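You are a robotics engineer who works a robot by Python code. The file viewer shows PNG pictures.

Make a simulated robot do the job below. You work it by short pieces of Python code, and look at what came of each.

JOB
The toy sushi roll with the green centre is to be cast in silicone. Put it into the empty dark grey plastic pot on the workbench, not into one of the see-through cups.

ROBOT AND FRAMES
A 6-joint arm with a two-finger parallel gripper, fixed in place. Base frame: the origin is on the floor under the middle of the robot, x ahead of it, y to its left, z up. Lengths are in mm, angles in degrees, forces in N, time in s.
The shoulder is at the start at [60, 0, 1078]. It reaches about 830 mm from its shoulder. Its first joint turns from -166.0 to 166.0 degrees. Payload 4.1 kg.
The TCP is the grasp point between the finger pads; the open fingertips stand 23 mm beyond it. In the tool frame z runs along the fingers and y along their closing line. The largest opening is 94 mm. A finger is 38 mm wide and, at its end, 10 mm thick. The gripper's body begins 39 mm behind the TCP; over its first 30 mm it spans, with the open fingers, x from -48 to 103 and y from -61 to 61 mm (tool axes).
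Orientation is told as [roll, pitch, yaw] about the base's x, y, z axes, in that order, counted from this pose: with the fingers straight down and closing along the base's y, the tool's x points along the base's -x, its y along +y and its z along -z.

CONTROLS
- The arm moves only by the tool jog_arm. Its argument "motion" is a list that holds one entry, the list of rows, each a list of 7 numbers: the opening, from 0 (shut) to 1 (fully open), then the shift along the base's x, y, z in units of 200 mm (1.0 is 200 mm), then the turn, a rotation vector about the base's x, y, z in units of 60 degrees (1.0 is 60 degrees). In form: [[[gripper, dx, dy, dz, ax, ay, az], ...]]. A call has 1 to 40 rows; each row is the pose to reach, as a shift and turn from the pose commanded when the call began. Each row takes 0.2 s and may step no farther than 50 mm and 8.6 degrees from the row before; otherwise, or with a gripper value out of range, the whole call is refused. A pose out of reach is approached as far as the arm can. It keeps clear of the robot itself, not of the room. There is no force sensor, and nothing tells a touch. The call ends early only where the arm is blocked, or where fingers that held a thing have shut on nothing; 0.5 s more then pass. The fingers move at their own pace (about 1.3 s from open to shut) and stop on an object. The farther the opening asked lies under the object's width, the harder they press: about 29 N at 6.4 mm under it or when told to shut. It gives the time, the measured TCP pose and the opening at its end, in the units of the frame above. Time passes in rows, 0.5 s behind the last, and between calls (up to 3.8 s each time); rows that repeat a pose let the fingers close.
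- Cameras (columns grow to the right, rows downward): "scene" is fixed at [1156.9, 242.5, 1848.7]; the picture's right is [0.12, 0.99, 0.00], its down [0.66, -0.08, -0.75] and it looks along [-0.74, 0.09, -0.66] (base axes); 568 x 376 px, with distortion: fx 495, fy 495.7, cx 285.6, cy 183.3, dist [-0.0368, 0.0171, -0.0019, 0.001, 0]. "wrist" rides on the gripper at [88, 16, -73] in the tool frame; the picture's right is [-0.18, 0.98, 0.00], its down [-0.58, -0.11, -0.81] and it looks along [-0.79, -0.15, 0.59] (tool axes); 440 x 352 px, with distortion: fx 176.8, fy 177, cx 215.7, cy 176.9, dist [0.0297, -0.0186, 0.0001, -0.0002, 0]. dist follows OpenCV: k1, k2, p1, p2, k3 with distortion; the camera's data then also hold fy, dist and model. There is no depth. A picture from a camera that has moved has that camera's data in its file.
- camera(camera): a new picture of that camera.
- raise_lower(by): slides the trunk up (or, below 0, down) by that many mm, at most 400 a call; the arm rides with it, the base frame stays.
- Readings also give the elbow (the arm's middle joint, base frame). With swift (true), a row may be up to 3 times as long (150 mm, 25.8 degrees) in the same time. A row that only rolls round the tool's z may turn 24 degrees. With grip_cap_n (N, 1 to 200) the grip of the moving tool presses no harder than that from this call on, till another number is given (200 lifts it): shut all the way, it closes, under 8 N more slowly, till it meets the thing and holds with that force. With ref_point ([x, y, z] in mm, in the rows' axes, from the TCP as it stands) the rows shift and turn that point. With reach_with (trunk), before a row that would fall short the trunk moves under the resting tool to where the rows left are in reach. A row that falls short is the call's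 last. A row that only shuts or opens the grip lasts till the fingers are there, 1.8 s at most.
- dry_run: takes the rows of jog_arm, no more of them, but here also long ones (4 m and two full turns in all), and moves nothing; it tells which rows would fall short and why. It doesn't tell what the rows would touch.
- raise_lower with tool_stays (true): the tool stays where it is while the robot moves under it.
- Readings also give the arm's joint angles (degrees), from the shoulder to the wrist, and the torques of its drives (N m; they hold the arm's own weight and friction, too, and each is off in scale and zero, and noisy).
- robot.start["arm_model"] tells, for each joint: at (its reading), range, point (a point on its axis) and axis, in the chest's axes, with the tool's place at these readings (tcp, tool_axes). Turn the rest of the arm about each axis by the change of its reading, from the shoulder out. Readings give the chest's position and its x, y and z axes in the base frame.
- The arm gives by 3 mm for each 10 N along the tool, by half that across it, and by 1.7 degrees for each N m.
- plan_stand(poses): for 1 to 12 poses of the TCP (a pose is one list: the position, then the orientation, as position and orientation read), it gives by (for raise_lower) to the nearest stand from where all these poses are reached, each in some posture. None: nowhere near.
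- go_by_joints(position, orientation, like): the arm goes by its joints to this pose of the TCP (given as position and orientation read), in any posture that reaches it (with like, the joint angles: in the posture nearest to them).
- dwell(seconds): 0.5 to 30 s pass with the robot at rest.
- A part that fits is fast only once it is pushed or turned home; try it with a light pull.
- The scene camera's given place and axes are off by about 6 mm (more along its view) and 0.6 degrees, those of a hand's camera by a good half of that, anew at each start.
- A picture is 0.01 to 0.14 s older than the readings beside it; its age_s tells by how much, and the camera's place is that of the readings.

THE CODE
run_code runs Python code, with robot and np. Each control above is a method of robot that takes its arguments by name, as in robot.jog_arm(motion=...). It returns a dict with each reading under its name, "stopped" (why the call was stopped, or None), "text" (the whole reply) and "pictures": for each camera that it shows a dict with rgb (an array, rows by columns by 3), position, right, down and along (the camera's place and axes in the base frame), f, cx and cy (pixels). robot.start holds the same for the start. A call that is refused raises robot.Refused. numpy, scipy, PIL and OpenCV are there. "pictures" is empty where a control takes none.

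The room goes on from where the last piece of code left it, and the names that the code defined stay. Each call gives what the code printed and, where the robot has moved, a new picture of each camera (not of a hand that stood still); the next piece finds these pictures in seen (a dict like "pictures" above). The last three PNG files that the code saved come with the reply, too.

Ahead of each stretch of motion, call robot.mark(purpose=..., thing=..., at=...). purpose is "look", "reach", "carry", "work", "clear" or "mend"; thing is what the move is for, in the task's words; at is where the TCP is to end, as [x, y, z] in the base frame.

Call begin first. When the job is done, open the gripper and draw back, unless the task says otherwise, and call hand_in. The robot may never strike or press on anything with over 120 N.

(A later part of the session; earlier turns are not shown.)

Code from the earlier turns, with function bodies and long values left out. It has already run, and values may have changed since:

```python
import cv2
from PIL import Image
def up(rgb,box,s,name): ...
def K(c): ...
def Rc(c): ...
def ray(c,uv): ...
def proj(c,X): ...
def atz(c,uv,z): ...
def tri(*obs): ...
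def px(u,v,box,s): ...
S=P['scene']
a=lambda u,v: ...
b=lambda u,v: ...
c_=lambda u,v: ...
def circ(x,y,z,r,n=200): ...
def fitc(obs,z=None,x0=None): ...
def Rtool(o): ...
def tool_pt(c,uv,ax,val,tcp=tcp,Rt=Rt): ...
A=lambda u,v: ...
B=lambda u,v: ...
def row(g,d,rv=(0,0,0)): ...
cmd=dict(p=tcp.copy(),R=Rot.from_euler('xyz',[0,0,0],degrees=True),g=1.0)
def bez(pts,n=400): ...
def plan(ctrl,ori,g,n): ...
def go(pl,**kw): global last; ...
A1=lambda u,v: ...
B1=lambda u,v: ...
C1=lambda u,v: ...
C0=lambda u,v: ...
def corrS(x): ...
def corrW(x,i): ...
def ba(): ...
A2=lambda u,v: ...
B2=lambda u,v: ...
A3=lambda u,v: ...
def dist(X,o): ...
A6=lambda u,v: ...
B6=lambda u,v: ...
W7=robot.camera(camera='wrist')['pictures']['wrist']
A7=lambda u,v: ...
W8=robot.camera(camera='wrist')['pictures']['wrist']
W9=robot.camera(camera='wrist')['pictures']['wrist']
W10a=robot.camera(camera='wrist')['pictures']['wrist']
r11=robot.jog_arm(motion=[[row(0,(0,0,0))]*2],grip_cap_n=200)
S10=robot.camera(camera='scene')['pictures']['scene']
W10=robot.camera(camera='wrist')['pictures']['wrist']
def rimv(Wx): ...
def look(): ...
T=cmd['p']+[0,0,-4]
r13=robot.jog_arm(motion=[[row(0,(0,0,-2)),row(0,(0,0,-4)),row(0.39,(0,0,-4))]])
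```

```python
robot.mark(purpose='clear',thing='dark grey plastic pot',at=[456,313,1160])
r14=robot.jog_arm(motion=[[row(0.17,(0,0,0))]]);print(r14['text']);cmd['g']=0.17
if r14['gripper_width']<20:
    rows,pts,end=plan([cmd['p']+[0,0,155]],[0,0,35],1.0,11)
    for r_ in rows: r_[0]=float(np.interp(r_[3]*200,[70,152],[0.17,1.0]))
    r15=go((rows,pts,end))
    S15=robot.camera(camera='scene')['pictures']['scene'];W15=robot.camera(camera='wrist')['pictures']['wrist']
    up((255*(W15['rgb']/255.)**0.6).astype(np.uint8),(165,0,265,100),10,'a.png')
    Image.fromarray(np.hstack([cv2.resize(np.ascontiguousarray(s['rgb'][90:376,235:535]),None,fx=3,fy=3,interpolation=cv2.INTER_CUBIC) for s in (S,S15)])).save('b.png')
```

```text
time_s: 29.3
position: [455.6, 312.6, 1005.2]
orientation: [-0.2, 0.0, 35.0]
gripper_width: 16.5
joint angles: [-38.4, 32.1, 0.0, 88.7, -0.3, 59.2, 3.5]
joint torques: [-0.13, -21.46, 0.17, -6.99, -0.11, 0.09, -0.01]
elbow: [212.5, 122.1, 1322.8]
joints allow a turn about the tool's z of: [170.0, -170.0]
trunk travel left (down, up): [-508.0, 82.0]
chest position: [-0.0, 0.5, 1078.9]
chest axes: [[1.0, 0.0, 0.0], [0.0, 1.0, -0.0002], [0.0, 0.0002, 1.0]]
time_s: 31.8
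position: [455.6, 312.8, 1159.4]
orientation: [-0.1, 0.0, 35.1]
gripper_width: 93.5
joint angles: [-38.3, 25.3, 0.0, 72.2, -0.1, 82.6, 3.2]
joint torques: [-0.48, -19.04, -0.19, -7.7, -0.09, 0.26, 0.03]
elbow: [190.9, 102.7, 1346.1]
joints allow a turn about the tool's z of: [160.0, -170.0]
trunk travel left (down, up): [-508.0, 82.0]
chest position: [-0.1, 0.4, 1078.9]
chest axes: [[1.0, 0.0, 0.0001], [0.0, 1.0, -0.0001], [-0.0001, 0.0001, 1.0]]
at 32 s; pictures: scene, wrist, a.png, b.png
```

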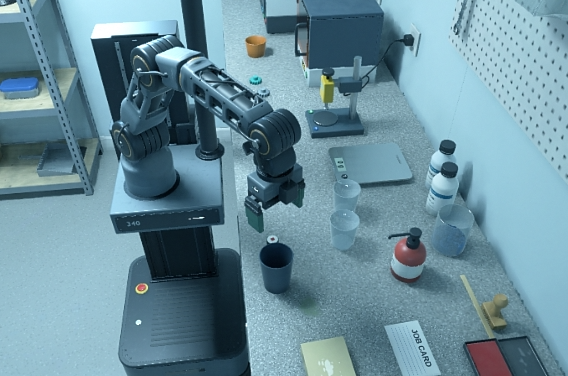

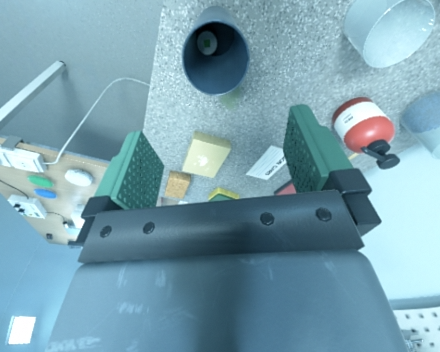

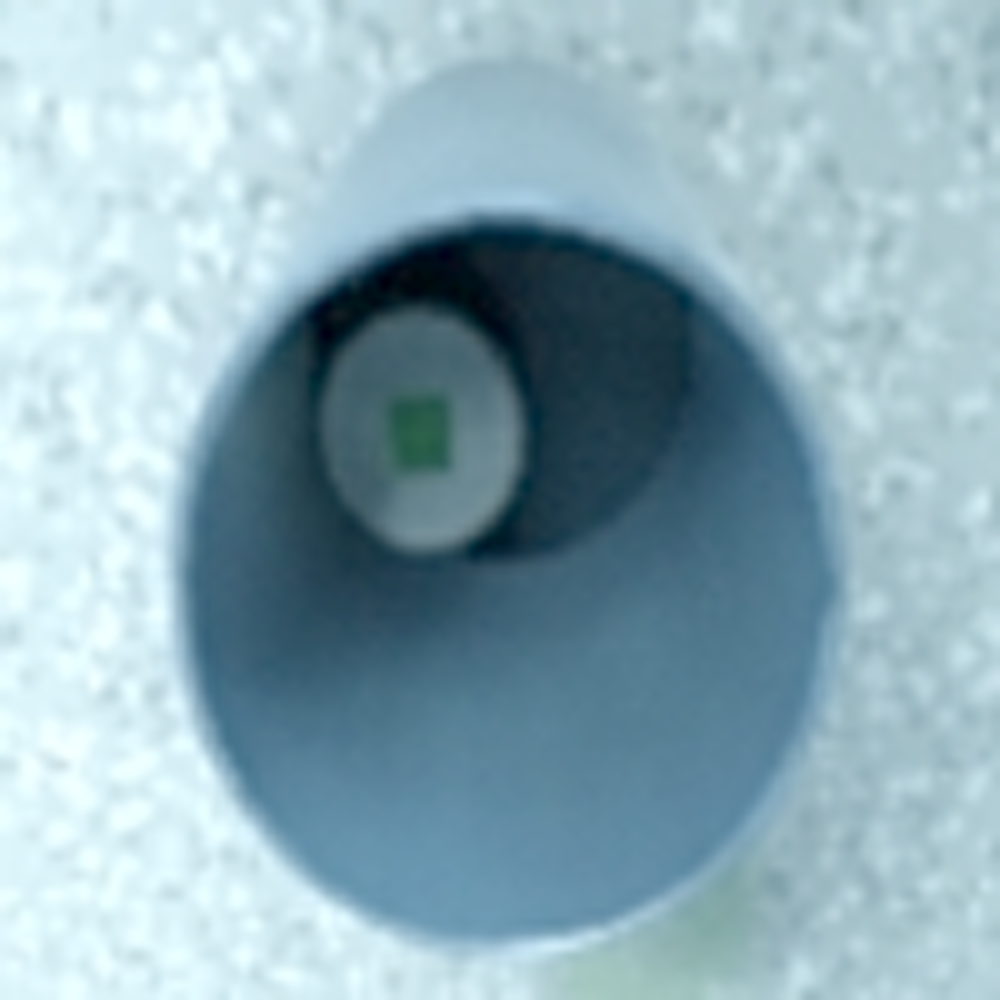

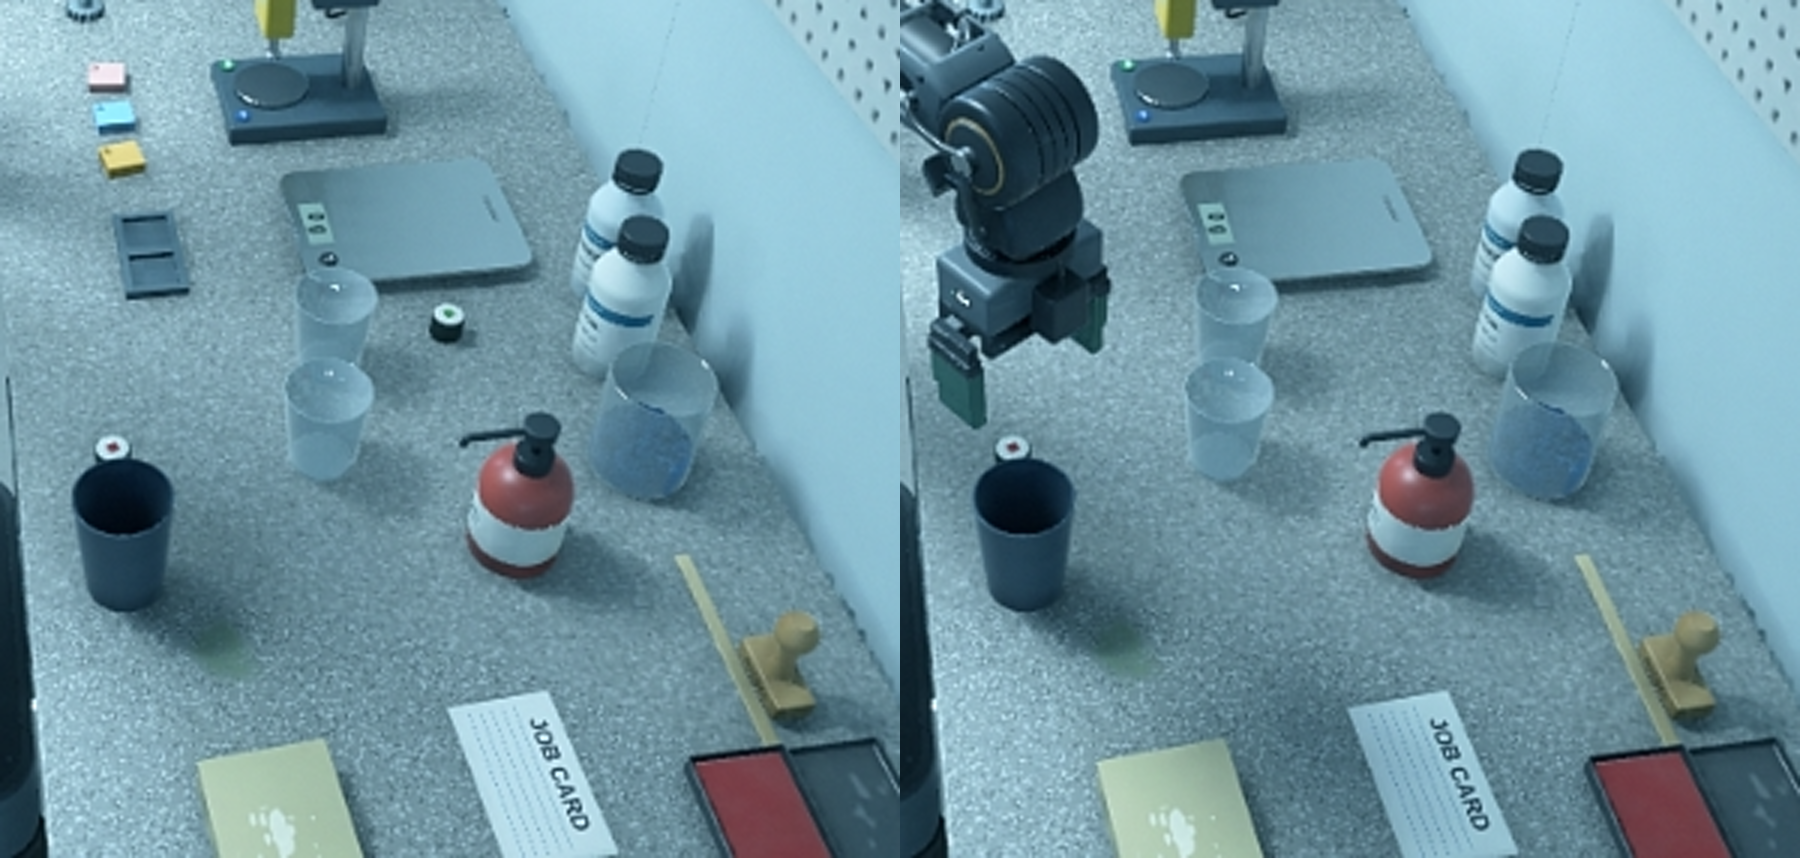

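Request:
hand_in()

```text
Handed in.
```

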